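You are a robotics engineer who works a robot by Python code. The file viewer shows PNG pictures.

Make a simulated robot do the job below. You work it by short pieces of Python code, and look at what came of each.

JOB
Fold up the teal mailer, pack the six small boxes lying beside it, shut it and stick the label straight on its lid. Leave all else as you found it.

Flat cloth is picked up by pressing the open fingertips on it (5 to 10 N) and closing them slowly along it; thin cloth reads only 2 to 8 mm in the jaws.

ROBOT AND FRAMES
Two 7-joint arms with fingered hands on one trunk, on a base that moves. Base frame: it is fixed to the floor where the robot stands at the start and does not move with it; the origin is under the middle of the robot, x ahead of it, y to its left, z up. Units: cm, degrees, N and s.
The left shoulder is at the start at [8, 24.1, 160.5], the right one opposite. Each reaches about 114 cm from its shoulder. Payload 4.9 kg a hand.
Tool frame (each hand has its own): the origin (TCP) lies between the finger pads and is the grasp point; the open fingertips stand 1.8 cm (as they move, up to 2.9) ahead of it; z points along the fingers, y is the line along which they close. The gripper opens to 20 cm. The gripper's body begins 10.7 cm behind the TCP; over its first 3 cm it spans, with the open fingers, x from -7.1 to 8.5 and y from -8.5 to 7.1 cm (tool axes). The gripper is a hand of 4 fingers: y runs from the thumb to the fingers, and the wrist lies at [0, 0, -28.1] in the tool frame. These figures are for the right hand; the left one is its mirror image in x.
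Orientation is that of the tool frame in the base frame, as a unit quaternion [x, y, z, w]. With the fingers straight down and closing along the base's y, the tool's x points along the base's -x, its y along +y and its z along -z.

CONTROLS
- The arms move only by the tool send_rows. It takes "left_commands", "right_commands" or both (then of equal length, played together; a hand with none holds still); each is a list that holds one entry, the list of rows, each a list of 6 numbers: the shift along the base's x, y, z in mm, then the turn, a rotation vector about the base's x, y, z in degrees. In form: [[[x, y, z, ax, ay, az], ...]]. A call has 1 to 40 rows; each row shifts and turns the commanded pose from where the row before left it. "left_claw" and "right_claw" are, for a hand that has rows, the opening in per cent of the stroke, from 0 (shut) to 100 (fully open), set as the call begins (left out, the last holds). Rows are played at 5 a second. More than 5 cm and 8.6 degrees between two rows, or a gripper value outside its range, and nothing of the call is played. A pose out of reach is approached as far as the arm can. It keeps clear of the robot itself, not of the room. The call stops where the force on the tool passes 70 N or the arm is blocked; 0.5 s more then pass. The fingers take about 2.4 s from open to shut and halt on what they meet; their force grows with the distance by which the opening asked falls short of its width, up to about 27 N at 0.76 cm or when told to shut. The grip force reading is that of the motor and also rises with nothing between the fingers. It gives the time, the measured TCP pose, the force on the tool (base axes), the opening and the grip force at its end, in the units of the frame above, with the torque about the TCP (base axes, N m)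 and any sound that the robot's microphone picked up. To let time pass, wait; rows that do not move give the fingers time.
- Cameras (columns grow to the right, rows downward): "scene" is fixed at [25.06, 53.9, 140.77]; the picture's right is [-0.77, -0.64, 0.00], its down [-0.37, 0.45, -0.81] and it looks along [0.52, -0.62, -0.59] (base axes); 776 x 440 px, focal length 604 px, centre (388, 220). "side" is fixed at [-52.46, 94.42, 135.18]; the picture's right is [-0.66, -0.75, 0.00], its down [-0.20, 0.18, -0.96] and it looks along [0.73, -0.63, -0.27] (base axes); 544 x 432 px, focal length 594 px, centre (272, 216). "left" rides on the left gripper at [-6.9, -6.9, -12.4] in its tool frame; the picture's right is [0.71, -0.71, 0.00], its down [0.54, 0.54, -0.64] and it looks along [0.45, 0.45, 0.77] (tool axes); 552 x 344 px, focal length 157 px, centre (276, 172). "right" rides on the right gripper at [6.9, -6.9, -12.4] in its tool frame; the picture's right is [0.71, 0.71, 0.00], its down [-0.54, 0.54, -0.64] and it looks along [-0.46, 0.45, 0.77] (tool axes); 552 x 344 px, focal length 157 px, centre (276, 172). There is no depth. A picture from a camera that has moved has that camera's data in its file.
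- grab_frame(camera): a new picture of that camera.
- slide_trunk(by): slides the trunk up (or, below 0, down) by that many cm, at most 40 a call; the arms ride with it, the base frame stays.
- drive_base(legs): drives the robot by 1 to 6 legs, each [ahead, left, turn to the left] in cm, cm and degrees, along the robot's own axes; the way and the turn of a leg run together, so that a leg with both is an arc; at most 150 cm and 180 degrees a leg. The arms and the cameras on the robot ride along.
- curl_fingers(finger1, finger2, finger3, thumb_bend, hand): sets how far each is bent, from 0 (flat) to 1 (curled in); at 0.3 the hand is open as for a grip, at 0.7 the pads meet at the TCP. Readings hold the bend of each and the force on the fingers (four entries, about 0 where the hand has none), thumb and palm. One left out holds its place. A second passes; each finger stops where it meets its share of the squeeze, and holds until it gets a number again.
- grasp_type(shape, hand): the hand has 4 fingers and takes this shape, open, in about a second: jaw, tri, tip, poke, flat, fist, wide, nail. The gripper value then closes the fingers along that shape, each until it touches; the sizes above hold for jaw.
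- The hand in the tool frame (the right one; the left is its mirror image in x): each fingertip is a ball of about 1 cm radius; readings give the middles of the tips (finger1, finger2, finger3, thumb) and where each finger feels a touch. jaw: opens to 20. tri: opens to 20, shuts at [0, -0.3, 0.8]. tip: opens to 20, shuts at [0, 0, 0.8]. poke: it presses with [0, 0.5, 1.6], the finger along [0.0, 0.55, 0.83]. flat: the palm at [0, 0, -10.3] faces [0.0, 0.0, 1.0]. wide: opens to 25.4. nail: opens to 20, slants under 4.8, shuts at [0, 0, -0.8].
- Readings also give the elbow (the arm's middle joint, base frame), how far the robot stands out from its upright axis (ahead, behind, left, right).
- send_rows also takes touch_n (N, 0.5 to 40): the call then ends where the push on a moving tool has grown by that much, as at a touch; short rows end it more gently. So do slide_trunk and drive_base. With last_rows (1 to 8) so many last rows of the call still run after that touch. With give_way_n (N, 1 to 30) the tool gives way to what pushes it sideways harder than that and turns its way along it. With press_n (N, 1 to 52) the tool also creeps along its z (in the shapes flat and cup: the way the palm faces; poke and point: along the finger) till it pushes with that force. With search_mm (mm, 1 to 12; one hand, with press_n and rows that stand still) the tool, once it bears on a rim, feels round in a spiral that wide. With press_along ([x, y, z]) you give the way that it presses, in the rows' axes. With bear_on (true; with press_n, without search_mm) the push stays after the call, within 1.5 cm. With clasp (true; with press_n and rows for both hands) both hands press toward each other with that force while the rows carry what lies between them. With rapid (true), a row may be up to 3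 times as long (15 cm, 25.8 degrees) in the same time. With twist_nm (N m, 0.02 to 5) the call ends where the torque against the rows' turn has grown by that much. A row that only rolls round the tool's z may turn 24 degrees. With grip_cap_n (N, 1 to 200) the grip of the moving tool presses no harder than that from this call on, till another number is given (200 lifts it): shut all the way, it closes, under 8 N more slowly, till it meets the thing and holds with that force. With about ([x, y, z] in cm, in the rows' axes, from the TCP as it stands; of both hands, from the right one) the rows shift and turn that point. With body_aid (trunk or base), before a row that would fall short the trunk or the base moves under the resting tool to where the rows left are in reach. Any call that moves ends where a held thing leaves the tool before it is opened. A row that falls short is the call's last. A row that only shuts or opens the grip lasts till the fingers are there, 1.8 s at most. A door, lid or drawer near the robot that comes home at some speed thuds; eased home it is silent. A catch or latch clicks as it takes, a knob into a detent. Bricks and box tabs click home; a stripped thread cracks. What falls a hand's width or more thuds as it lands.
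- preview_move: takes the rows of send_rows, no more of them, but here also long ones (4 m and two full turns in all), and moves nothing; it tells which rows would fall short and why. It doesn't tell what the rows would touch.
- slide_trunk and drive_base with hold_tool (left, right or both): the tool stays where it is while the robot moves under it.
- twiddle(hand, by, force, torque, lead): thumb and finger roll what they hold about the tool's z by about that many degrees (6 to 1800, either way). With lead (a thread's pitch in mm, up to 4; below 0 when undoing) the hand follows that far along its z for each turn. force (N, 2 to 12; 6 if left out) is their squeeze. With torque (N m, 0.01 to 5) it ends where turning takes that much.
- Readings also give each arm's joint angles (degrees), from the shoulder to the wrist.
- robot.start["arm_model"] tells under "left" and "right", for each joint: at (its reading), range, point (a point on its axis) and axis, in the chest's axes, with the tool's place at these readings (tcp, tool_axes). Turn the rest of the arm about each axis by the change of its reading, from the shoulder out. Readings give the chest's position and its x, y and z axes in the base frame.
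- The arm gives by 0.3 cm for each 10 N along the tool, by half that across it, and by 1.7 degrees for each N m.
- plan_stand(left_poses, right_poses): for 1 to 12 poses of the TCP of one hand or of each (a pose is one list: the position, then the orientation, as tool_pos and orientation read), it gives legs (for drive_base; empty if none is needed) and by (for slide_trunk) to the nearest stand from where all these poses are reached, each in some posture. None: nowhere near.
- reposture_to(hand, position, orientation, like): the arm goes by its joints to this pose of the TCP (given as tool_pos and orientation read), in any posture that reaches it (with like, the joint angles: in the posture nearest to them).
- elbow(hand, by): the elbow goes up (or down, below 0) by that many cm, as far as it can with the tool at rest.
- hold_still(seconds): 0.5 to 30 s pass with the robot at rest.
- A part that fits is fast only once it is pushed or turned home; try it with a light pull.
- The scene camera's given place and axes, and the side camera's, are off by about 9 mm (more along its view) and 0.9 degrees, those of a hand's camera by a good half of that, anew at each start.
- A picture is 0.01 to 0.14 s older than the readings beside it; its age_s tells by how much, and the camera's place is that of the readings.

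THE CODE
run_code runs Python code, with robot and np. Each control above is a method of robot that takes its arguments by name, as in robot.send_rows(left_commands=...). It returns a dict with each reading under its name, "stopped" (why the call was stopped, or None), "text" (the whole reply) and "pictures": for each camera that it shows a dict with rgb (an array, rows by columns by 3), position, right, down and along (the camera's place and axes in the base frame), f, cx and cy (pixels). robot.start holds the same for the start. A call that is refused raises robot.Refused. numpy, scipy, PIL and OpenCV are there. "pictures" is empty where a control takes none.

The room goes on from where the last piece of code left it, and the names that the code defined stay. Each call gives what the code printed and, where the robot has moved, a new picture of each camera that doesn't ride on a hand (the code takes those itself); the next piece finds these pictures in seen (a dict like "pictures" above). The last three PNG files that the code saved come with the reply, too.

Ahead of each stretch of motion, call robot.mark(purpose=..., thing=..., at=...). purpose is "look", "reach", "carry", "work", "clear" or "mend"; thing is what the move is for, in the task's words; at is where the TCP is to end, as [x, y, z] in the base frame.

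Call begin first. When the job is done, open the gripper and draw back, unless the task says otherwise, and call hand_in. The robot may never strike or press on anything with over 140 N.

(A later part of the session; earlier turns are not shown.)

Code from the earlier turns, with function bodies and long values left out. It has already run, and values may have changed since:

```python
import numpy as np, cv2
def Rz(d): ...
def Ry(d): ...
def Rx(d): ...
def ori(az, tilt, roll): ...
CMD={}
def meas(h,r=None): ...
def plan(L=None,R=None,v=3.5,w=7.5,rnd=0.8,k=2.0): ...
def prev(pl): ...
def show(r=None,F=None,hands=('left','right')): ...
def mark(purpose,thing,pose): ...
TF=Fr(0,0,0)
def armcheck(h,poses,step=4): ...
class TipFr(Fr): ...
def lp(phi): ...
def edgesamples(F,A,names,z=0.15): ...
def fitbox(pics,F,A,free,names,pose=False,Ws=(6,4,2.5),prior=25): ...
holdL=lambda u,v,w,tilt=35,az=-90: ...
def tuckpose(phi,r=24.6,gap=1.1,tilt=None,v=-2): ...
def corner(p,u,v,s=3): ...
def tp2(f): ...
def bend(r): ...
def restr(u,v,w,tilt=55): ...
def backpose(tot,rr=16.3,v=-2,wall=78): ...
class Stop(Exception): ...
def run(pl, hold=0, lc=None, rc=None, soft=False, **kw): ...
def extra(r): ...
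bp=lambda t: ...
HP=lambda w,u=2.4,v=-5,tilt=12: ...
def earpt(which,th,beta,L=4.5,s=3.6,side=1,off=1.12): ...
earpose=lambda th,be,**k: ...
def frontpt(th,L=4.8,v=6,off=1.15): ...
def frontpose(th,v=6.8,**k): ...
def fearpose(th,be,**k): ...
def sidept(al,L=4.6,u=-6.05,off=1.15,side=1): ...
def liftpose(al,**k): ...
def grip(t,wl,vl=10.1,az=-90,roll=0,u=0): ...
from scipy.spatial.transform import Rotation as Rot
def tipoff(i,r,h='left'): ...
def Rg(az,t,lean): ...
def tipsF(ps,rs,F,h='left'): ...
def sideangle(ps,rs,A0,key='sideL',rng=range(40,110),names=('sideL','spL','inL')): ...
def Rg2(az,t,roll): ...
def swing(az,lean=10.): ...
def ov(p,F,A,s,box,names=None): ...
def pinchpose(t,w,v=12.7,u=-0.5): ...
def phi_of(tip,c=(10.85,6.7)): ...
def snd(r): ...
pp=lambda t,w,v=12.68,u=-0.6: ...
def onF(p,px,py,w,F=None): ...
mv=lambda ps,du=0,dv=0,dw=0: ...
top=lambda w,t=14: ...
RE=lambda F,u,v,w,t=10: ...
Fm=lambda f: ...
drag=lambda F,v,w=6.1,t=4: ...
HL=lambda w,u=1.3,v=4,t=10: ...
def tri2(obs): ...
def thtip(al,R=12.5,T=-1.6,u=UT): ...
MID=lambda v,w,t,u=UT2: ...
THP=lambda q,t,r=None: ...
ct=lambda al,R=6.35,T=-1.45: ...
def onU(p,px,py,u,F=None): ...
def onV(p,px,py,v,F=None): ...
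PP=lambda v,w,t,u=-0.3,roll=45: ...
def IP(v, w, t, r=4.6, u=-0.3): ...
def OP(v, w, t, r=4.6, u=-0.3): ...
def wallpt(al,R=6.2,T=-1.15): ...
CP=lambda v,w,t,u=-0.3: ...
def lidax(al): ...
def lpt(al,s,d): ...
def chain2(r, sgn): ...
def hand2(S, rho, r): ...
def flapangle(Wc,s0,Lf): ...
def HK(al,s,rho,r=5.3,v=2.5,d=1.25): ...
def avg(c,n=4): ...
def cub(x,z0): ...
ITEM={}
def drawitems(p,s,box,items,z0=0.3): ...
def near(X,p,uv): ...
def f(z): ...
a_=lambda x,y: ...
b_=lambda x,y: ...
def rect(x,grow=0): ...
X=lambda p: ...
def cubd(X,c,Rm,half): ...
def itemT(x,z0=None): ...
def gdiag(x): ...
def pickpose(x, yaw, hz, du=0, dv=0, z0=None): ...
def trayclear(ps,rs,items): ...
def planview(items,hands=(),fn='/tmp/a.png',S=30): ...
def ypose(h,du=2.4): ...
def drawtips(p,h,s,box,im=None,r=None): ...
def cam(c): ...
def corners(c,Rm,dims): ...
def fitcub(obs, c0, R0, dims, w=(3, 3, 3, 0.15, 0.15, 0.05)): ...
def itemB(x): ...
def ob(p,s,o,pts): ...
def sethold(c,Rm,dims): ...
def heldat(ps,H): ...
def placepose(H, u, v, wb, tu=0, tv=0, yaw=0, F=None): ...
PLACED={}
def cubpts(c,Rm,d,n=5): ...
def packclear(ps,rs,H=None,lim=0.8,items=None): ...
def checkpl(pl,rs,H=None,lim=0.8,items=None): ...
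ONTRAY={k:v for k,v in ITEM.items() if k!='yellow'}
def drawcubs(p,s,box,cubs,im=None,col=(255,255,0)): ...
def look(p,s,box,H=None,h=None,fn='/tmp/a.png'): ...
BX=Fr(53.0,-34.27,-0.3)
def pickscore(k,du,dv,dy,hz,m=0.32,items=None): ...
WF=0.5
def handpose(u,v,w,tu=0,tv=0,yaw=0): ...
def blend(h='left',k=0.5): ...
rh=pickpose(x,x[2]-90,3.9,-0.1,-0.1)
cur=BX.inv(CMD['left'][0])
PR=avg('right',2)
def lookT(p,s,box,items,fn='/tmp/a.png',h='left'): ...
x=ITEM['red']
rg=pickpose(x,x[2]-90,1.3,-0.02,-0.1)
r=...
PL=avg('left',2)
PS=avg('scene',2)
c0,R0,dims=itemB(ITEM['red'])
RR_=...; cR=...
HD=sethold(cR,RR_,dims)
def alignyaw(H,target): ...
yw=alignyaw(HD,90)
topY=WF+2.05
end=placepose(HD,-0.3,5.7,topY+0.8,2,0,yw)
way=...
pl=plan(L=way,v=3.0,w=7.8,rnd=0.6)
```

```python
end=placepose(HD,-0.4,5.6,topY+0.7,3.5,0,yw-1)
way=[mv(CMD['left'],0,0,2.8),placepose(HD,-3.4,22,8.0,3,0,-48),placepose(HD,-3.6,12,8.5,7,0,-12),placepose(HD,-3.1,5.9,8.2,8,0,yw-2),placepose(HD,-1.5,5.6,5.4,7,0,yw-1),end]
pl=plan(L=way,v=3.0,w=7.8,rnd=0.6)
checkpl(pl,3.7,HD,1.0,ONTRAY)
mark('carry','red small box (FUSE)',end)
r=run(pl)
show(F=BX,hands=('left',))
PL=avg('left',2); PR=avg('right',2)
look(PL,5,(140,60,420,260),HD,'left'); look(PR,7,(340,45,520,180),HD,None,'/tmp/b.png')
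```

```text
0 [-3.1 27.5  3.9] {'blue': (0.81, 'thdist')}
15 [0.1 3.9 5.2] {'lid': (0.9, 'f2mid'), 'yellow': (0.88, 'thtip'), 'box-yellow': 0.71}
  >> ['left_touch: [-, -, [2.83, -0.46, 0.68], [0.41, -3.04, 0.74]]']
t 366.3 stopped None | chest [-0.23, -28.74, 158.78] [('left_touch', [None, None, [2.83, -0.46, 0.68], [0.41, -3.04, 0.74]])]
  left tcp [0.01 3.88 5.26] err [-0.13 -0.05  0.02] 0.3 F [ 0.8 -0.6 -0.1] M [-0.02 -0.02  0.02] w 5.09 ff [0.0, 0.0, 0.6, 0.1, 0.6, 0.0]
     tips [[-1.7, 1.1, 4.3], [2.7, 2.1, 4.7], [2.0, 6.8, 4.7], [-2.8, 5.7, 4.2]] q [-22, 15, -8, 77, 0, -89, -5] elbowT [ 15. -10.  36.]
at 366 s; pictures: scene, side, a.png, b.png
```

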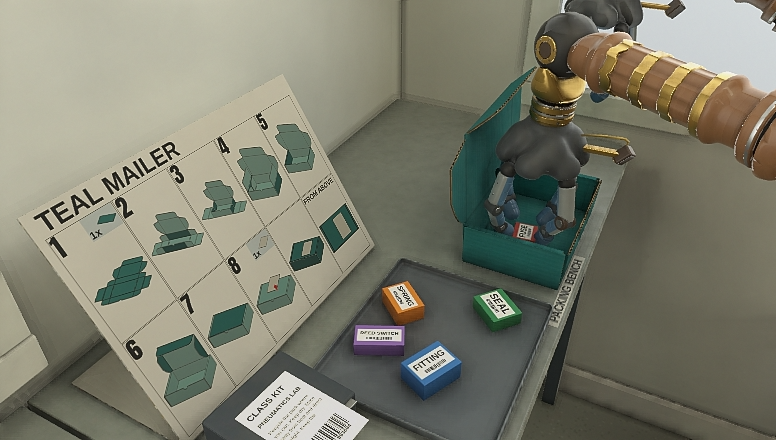

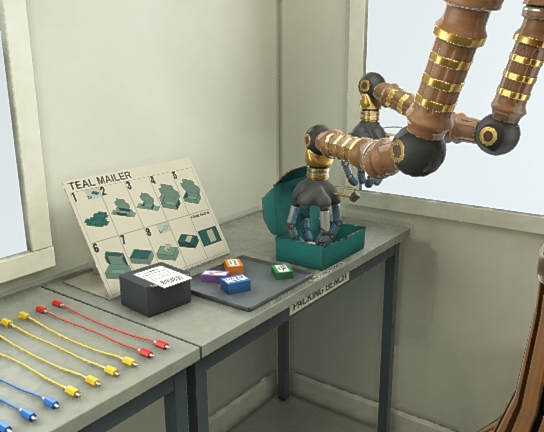

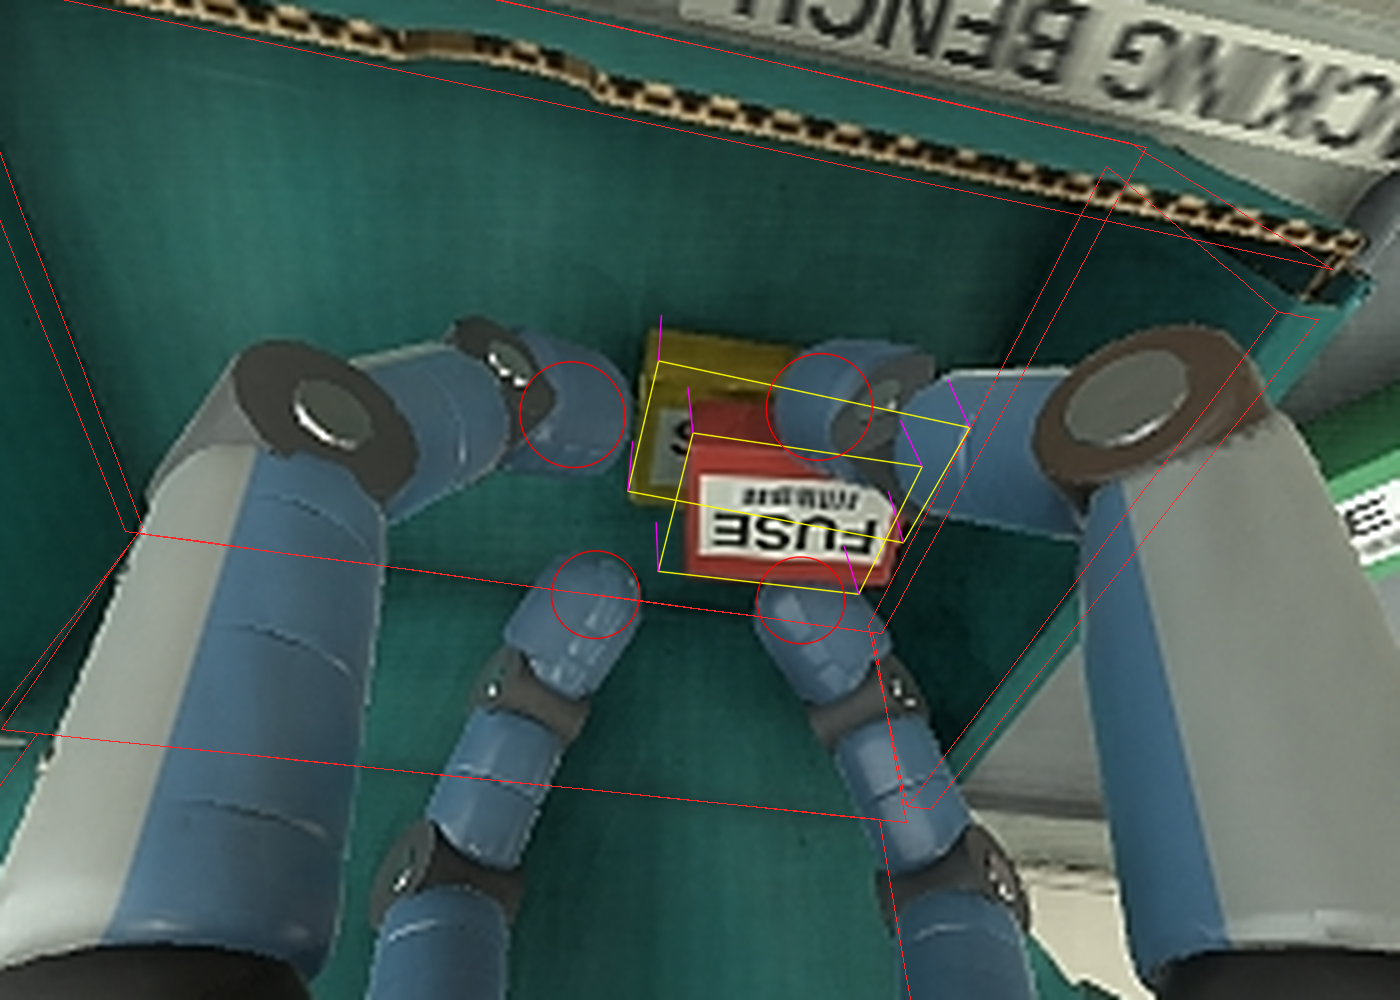

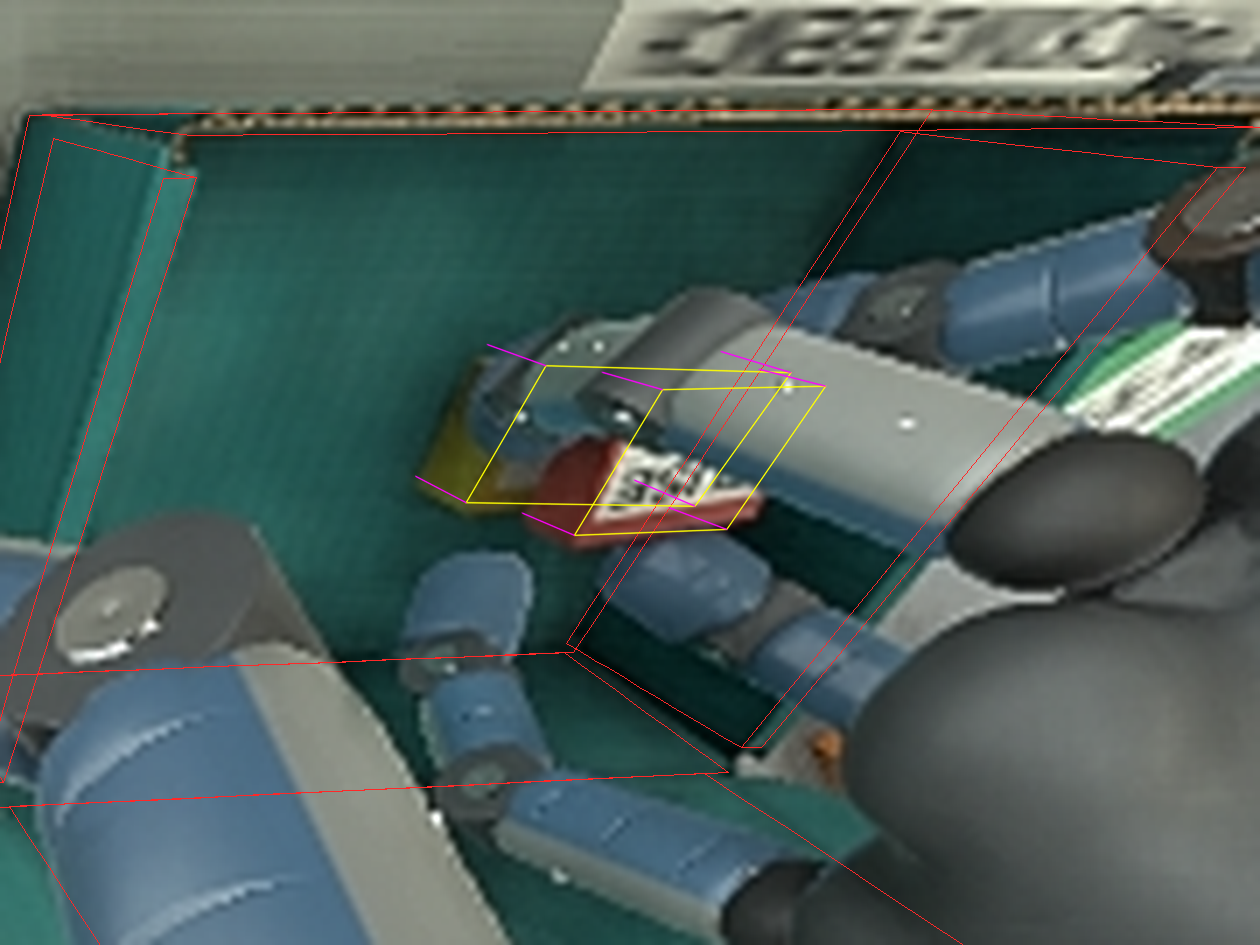

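```python
tg=mv(CMD['left'],0.2,0,-0.72)
mark('carry','red small box (FUSE)',tg)
r=run(plan(L=[tg],v=0.35,k=0.5),hold=1)
print(r['left_finger forces'])
PLACED['yellow']=(BX.p([-0.05,6.0,WF+1.025]),BX.R@Rz(-91.0),np.array(ITEM['yellow'][3:6]))
PLACED['red']=(BX.p([-0.15,5.9,topY+0.815]),BX.R@Rz(93),np.array(ITEM['red'][3:6]))
PL=avg('left',2); look(PL,5,(140,60,420,260),None,'left')
x=ITEM['orange']
for du in (1.3,1.6,1.9): print(du,trayclear(pickpose(x,x[2],1.75,du),4.7,ONTRAY))
oh=pickpose(x,x[2]-90,4.3,1.6)
cur=BX.inv(CMD['left'][0])
way=[handpose(-0.5,cur[1],6.6,6,0,10),handpose(-1.8,cur[1],8.6,8,0,8),handpose(-3.4,cur[1]+1.5,10.5,8,0,0),handpose(-3.6,15,10.8,4,0,-40),handpose(3,22,10.0,0,0,-85),mv(oh,-0.8,-0.3,2.0),oh]
pl=plan(L=way,v=3.2,w=8.2,rnd=0.6)
checkpl(pl,4.7,None,1.0,ONTRAY); prev(pl); armcheck('left',pl['left'])
```

```text
>> ['left_touch: [-, -, [2.78, -0.42, 0.74], [0.39, -3.01, 0.89]]']
[0.0, 0.1, 0.9, 0.0, 1.0, 0.1]
1.3 {'orange': (0.36, 'thtip'), 'purple': (0.5, 'thdist'), 'rim': (0.31, 'f3tip')}
1.6 {'orange': (0.36, 'thtip'), 'purple': (0.73, 'thdist'), 'rim': (0.45, 'f3tip')}
1.9 {'orange': (0.36, 'thtip'), 'purple': (0.97, 'thdist'), 'rim': (0.61, 'f3tip')}
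0 [-0.1  3.9  5.7] {'lid': (0.8, 'f2mid'), 'front': (0.8, 'thmid'), 'spL': (0.8, 'f3dist'), 'inL': (0.8, 'f3dist'), 'red': (0.43, 'f3tip')}
1 [-1.3  4.   7.8] {'front': (0.9, 'thdist')}
10 [-0.5 18.3 10.4] {'wingL': (0.3, 'f3mid')}
11 [ 0.6 19.5 10.3] {'wingL': (-0.5, 'f3mid')}
12 [ 1.8 20.7 10.1] {'wingL': (-0.6, 'f3mid')}
13 [ 3.  21.8 10. ] {'wingL': (-0.2, 'f3prox')}
14 [ 4.4 22.5  9.6] {'wingL': (0.1, 'f3prox')}
15 [ 5.9 23.   9.2] {'wingL': (0.5, 'f3prox')}
preview 21 rows: every row is in reach
left fingertips at the last pose, as now bent (base frame): [[64.4, 7.2, 85.1], [62.5, 3.3, 85.1], [66.2, 0.9, 85.1], [68.6, 5.3, 85.0]]
l [ 53. -30.   6.] [-24.  14.  -6.  78.  -1. -88.  -5.] 0.0 elbow [ 14. -10.  36.] wrist [ 51. -30.  34.]
l [ 50. -26.  11.] [-21.   6.  -6.  95.  -2. -95. -33.] 0.0 elbow [ 9. -7. 35.] wrist [ 46. -25.  38.]
l [ 50. -18.  11.] [-14.   5.  -4.  96.  -1. -98. -73.] 0.0 elbow [ 9. -6. 35.] wrist [ 48. -18.  39.]
l [ 55. -14.  10.] [  -8.   11.   -4.   88.    1.  -98. -111.] 0.0 elbow [14. -6. 36.] wrist [ 55. -13.  38.]
l [ 60. -11.   9.] [  -4.   18.   -5.   76.    2.  -95. -146.] 0.0 elbow [19. -5. 38.] wrist [ 60. -11.  37.]
l [65. -9.  6.] [  -3.   25.   -4.   62.    2.  -87. -167.] 0.0 elbow [24. -5. 40.] wrist [65. -9. 34.]
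l [65. -9.  6.] [  -4.   25.   -2.   62.    1.  -87. -168.] 0.0 elbow [24. -5. 40.] wrist [65. -9. 34.]
at 368 s; pictures: scene, side, a.png
```

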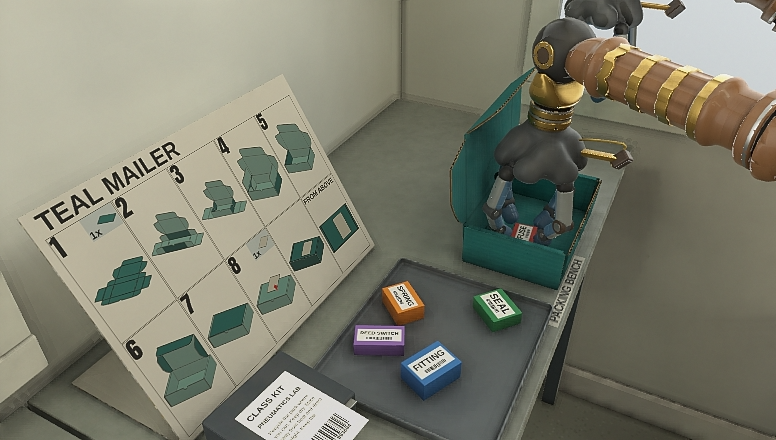

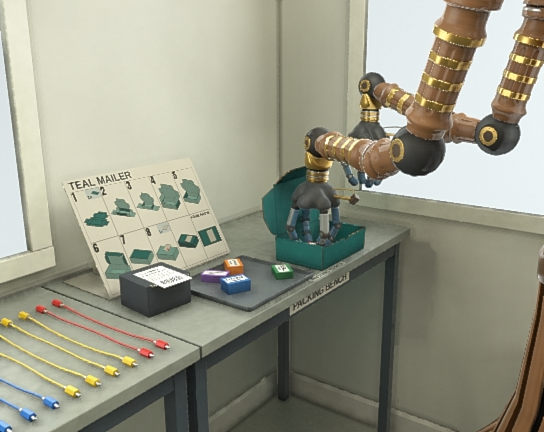

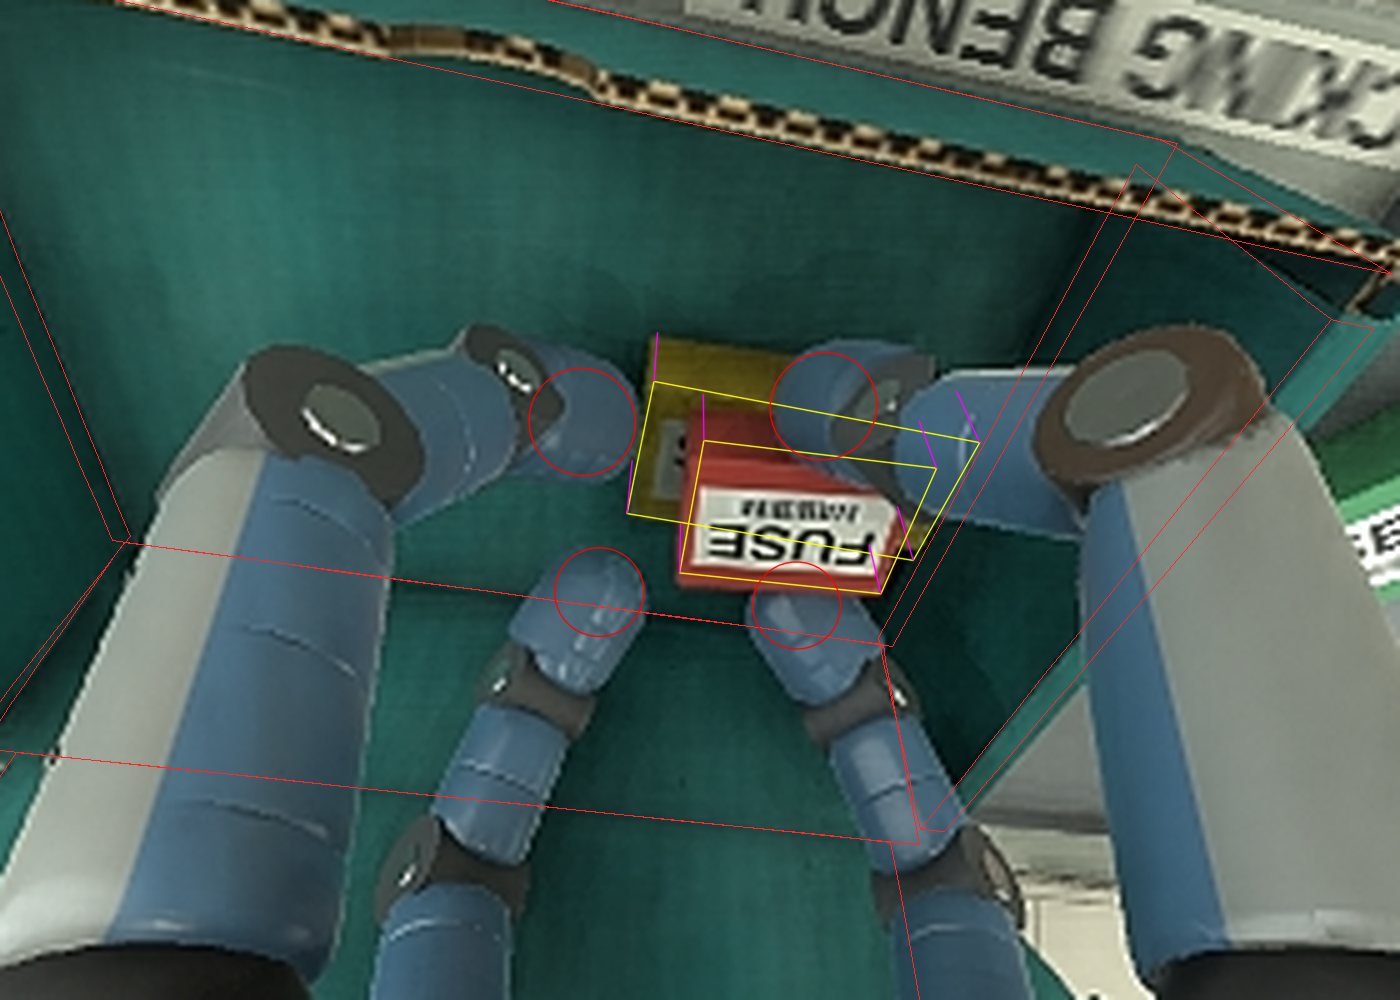

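```python
x=ITEM['orange']
oh=pickpose(x,x[2]-90,4.3,1.5)
cur=BX.inv(CMD['left'][0])
way=[handpose(-0.4,cur[1],6.6,6,0,10),handpose(-1.7,cur[1],8.6,8,0,8),handpose(-3.4,cur[1]+1.5,10.5,8,0,0),handpose(-3.6,16,10.8,4,0,-38),handpose(0,25,10.0,0,0,-75),handpose(7,26.3,8.5,0,0,-108),oh]
pl=plan(L=way,v=3.2,w=8.2,rnd=0.6)
checkpl(pl,4.7,None,1.5,ONTRAY)
ok=all(packclear(ps,4.7,None,0.6,ONTRAY).get('wingL') is None for ps in pl['left'])
if ok:
    mark('clear','red small box (FUSE)',way[2])
    r=run({'left':[CMD['left']]},lc=37)
    mark('reach','orange small box (SPRING)',oh)
    r=run(pl)
    show(F=TF,hands=('left',))
    PL=avg('left',3); PR=avg('right',2)
    lookT(PL,6,(150,70,400,240),ONTRAY); look(PR,7,(340,45,520,180),None,None,'/tmp/b.png')
```

```text
0 [-0.1  3.9  5.7] {'lid': (0.8, 'f2mid'), 'tuck': (1.4, 'body'), 'front': (0.9, 'thmid'), 'spL': (0.8, 'f3dist'), 'inL': (0.8, 'f3dist'), 'red': (0.48, 'f3tip')}
1 [-1.3  4.   7.9] {'tuck': (1.2, 'body'), 'front': (1.0, 'thdist')}
2 [-2.9  5.1  9.9] {'front': (1.4, 'thtip')}
19 [11.7 25.   5.8] {'orange': (1.42, 'f1tip')}
  >> ['left_mean force: [-0.08, -0.05, 0.17]', 'right_mean force: [0.04, 0.05, 0.02]']
t 373.6 stopped None | chest [-0.18, -28.57, 158.85] []
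  left tcp [64.79 -9.22  5.72] err [-0.01  0.08 -0.07] 0.1 F [ 0.6 -1.2 -0.7] M [ 0.    0.01 -0.03] w 7.41 ff [0.1, 0.1, 0.1, 0.1, 0.0, 0.0]
     tips [[64.3, -4.7, 4.9], [60.1, -9.7, 4.9], [65.2, -13.8, 4.9], [69.4, -8.7, 4.9]] q [0, 25, -8, 63, 3, -88, -166] elbowT [23. -4. 40.]
at 374 s; pictures: scene, side, a.png, b.png
```

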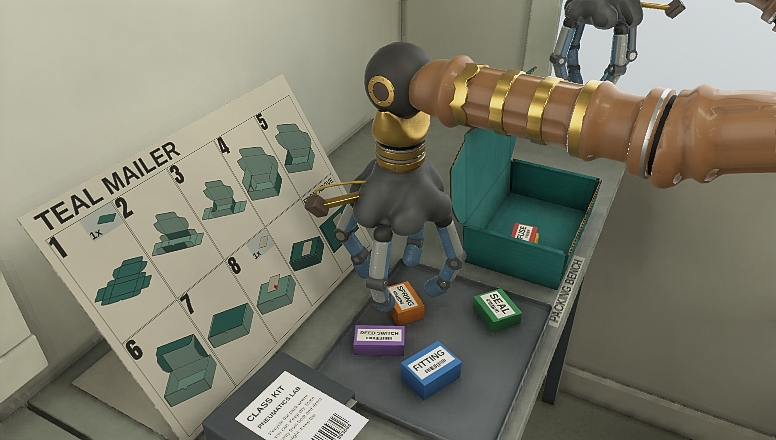

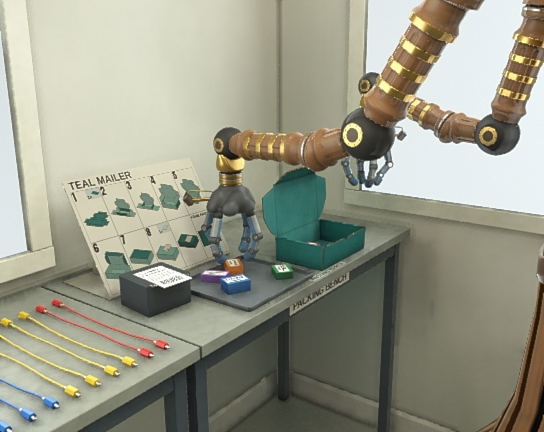

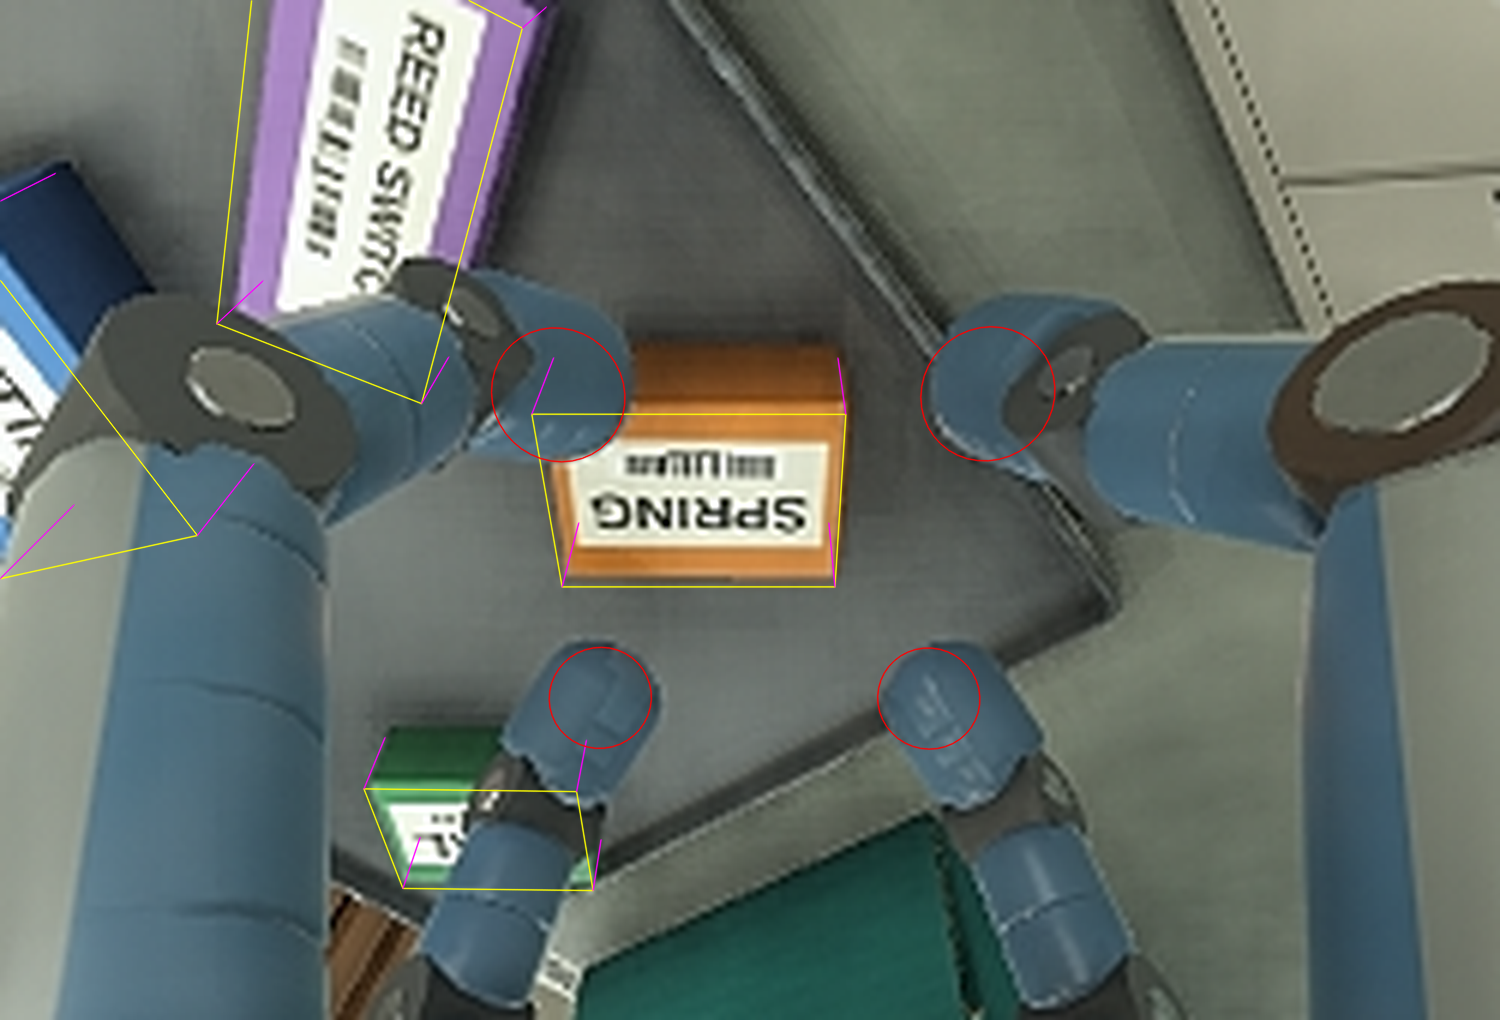

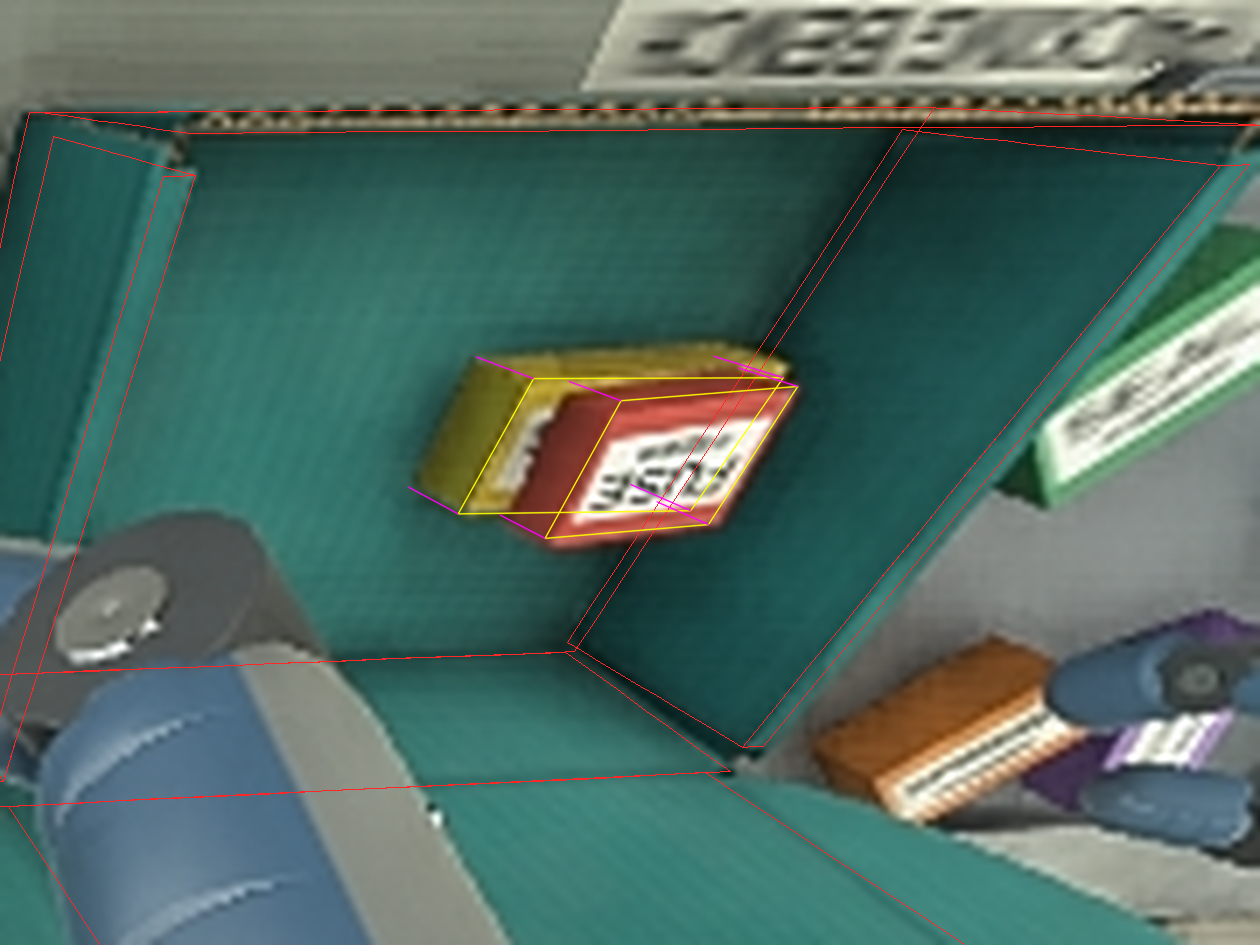

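```python
ITEM['orange'][:2]+=[0.19,0.1]; ITEM['purple'][:2]+=[0.25,-0.05]
print([TF.inv(TF.p(onF(PL,150+x_/6,70+y_/6,1.35,TF))).round(2) if False else np.round(onF(PL,150+x_/6,70+y_/6,1.35,TF),2) for x_,y_ in ((680,5),(800,170),(920,330),(1110,600))])
blend('left',0.6)
x=ITEM['orange']
og=pickpose(x,x[2]-90,1.86,2.1)
print(trayclear(og,4.7,ONTRAY),packclear(og,4.7,None,1.5))
mark('reach','orange small box (SPRING)',og)
r=run(plan(L=[mv(og,0,0,1.2),og],v=0.9,w=3,k=1),touch_n=4)
show(F=TF,hands=('left',))
if abs(TF.inv(meas('left')[0])[2]-TF.inv(og[0])[2])<0.25:
    r=run({'left':[CMD['left']]},hold=1,lc=0,grip_cap_n=12)
    show(F=TF,hands=('left',))
PL=avg('left',2); PS=avg('scene',2)
lookT(PL,7,(180,90,380,230),ONTRAY); lookT(PS,9,(340,240,470,350),ONTRAY,'/tmp/b.png')
```

```text
[array([68.63, -2.23,  1.35]), array([68.64, -5.21,  1.35]), array([68.7 , -8.81,  1.35]), array([ 68.61, -17.04,   1.35])]
{'orange': (0.36, 'f1tip'), 'rim': (0.95, 'thtip')} {}
t 375.0 stopped None | chest [-0.16, -28.57, 158.85] []
  left tcp [65.39 -9.72  3.39] err [-0.07 -0.14  0.04] 0.4 F [0.6 0.1 0.6] M [ 0.01 -0.    0.01] w 7.41 ff [0.1, 0.0, 0.0, 0.0, 0.1, 0.0]
     tips [[64.9, -5.2, 2.6], [60.7, -10.2, 2.6], [65.7, -14.3, 2.6], [70.0, -9.3, 2.6]] q [-1, 26, -8, 57, 4, -83, -166] elbowT [25. -4. 41.]
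  >> ['left_mean force: [0.01, 0.07, 0.03]', 'left_touch: [[-2.96, -0.2, 0.67], [-0.13, 2.89, 0.6], [0.45, 0.08, 0.41], -]', 'right_mean force: [0.01, -0.08, 0.05]']
t 380.4 stopped None | chest [-0.17, -28.57, 158.85] [('left_touch', [[-2.96, -0.2, 0.67], [-0.13, 2.89, 0.6], [0.45, 0.08, 0.41], None])]
  left tcp [65.39 -9.72  3.39] err [-0.07 -0.14  0.04] 0.4 F [-0.1 -0.1 -1.1] M [0.   0.02 0.  ] w 3.92 ff [7.7, 7.2, 5.3, 0.0, 0.0, 0.0]
     tips [[65.5, -6.4, 2.8], [62.2, -10.3, 2.8], [65.7, -10.6, 3.1], [67.1, -9.4, 3.0]] q [-1, 26, -8, 57, 4, -83, -166] elbowT [25. -4. 41.]
at 383 s; pictures: scene, side, a.png, b.png
```

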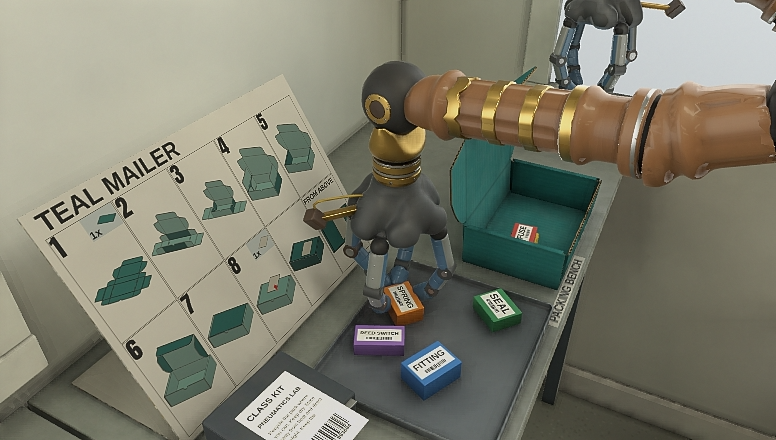

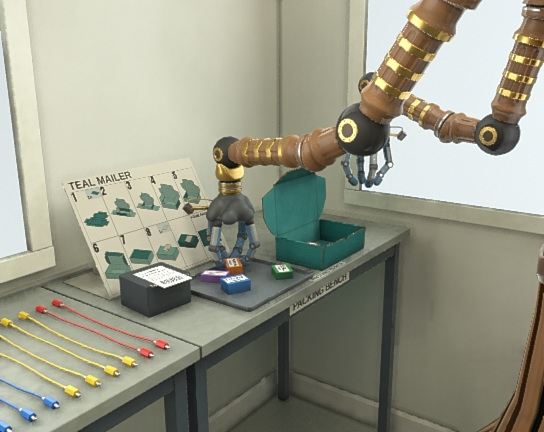

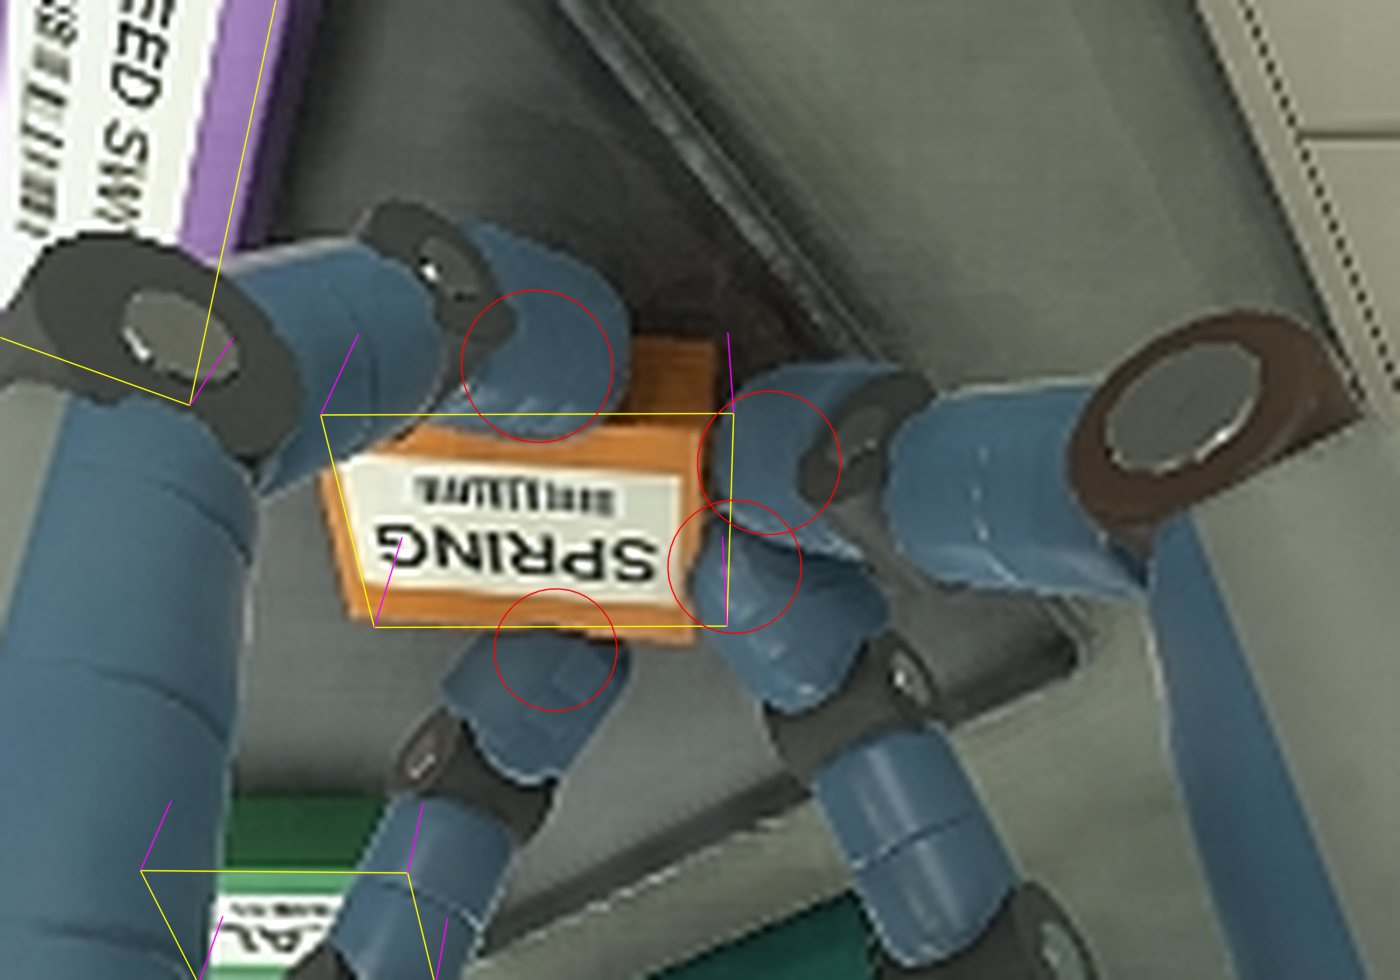

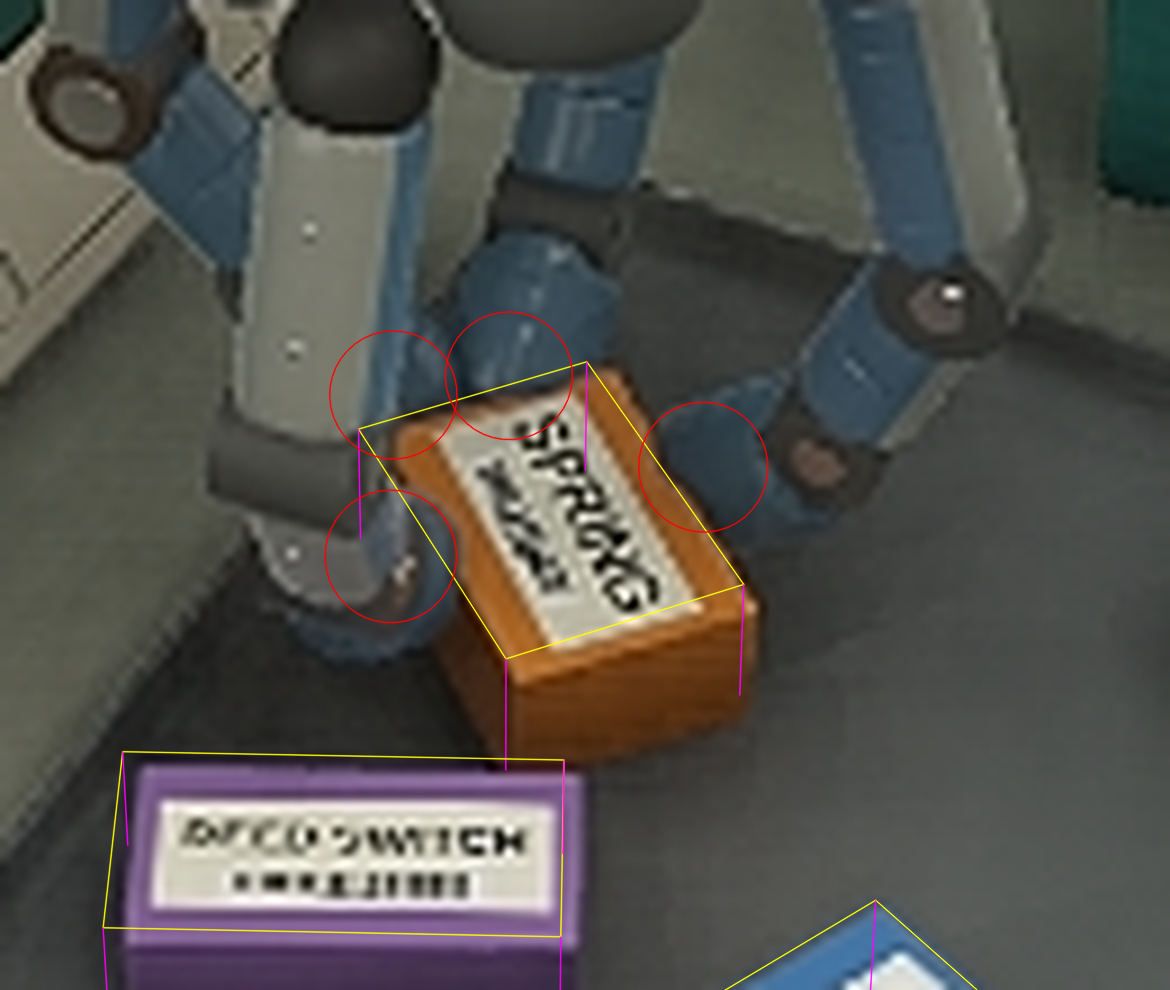

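```python
c0,R0,dims=itemB(ITEM['orange'])
cO,RO=fitcub(ob(PS,9,(340,240),[(392,432),(614,368),(758,606),(515,681),(748,712)])+ob(PL,7,(180,90),[(707,432),(695,641),(351,616),(714,341)]),c0+TF.R@[-0.3,0.2,0.2],TF.R@Rz(-38.7-3),dims)
print(TF.inv(cO).round(2),Rot.from_matrix(TF.R.T@RO).as_euler('ZYX',degrees=True).round(1))
HD=sethold(cO,RO,dims)
ONTRAY.pop('orange',None)
yw=alignyaw(HD,90); print(yw)
end=placepose(HD,-0.15,-5.45,WF+0.7,2.5,0,yw)
p0=CMD['left']
way=[mv(p0,0,0,2.6),handpose(7,26.3,9.0,0,0,-108),handpose(0,25,10.4,0,0,-78),handpose(-3.6,16,11.2,4,0,-45),handpose(-3.7,4,11.0,7,0,-12),placepose(HD,-3.1,-5.0,7.9,8,0,yw),placepose(HD,-1.3,-5.45,4.4,6,0,yw),end]
pl=plan(L=way,v=3.2,w=8.2,rnd=0.6)
print(BX.inv(end[0]).round(2))
checkpl(pl,4.1,HD,1.0,ONTRAY); prev(pl)
print([packclear(ps,4.1,None,4).get('otherhand') for ps in pl['left'][-7:]])
```

```text
fitcub shift [-0.01 -0.08 -0.23 -0.94 -2.71  1.12] rms 0.53 [(1, 1, 1), (1, -1, 1), (-1, -1, 1), (-1, 1, 1), (-1, -1, -1), (1, 1, 1), (1, -1, 1), (-1, -1, 1), (1, 1, -1)]
[63.49 -8.14  1.82] [-40.6  -2.8   0.5]
box euler at yaw0 [88.4 -2.9  0.4]
1.5618534422551846
[-0.26 -2.98  4.14]
preview 22 rows: every row is in reach
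left fingertips at the last pose, as now bent (base frame): [[57.1, -28.1, 83.5], [62.2, -27.0, 83.7], [59.6, -24.7, 83.9], [57.8, -24.7, 83.8]]
[None, None, None, None, None, None, None]
at 385 s; pictures: scene, side
```

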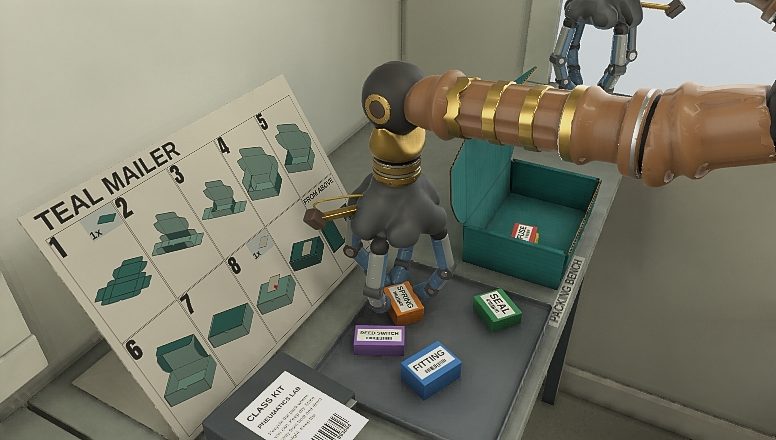

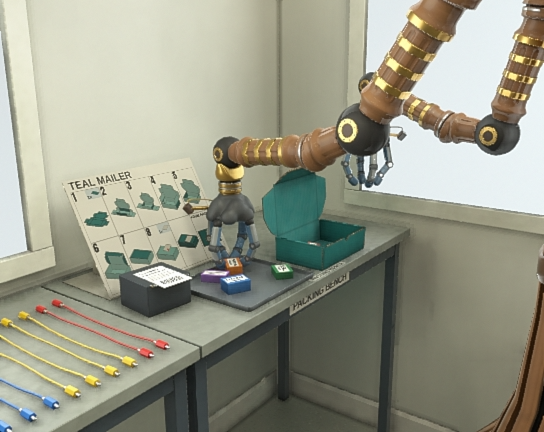

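```python
mark('carry','orange small box (SPRING)',end)
r=run(pl)
show(F=BX,hands=('left',))
PL=avg('left',2); PR=avg('right',2)
look(PL,5,(130,60,410,260),HD,'left'); look(PR,7,(330,45,510,180),HD,None,'/tmp/b.png')
```

```text
>> ['left_touch: [[-2.91, -0.05, 0.76], [-0.09, 2.66, 0.56], [0.41, -0.06, 0.36], -]']
t 390.5 stopped None | chest [-0.25, -28.75, 158.62] [('left_touch', [[-2.91, -0.05, 0.76], [-0.09, 2.66, 0.56], [0.41, -0.06, 0.36], None])]
  left tcp [-0.36 -3.08  4.18] err [-0.1  -0.1   0.04] 0.3 F [-0.4  0.4 -0.2] M [-0.03 -0.01 -0.01] w 3.89 ff [7.7, 7.3, 5.0, 0.0, 0.0, 0.0]
     tips [[-3.0, -5.1, 3.4], [2.2, -5.0, 3.8], [0.1, -2.3, 3.9], [-1.7, -1.9, 3.7]] q [-27, 20, -10, 68, 2, -86, -7] elbowT [ 18. -13.  38.]
at 393 s; pictures: scene, side, a.png, b.png
```

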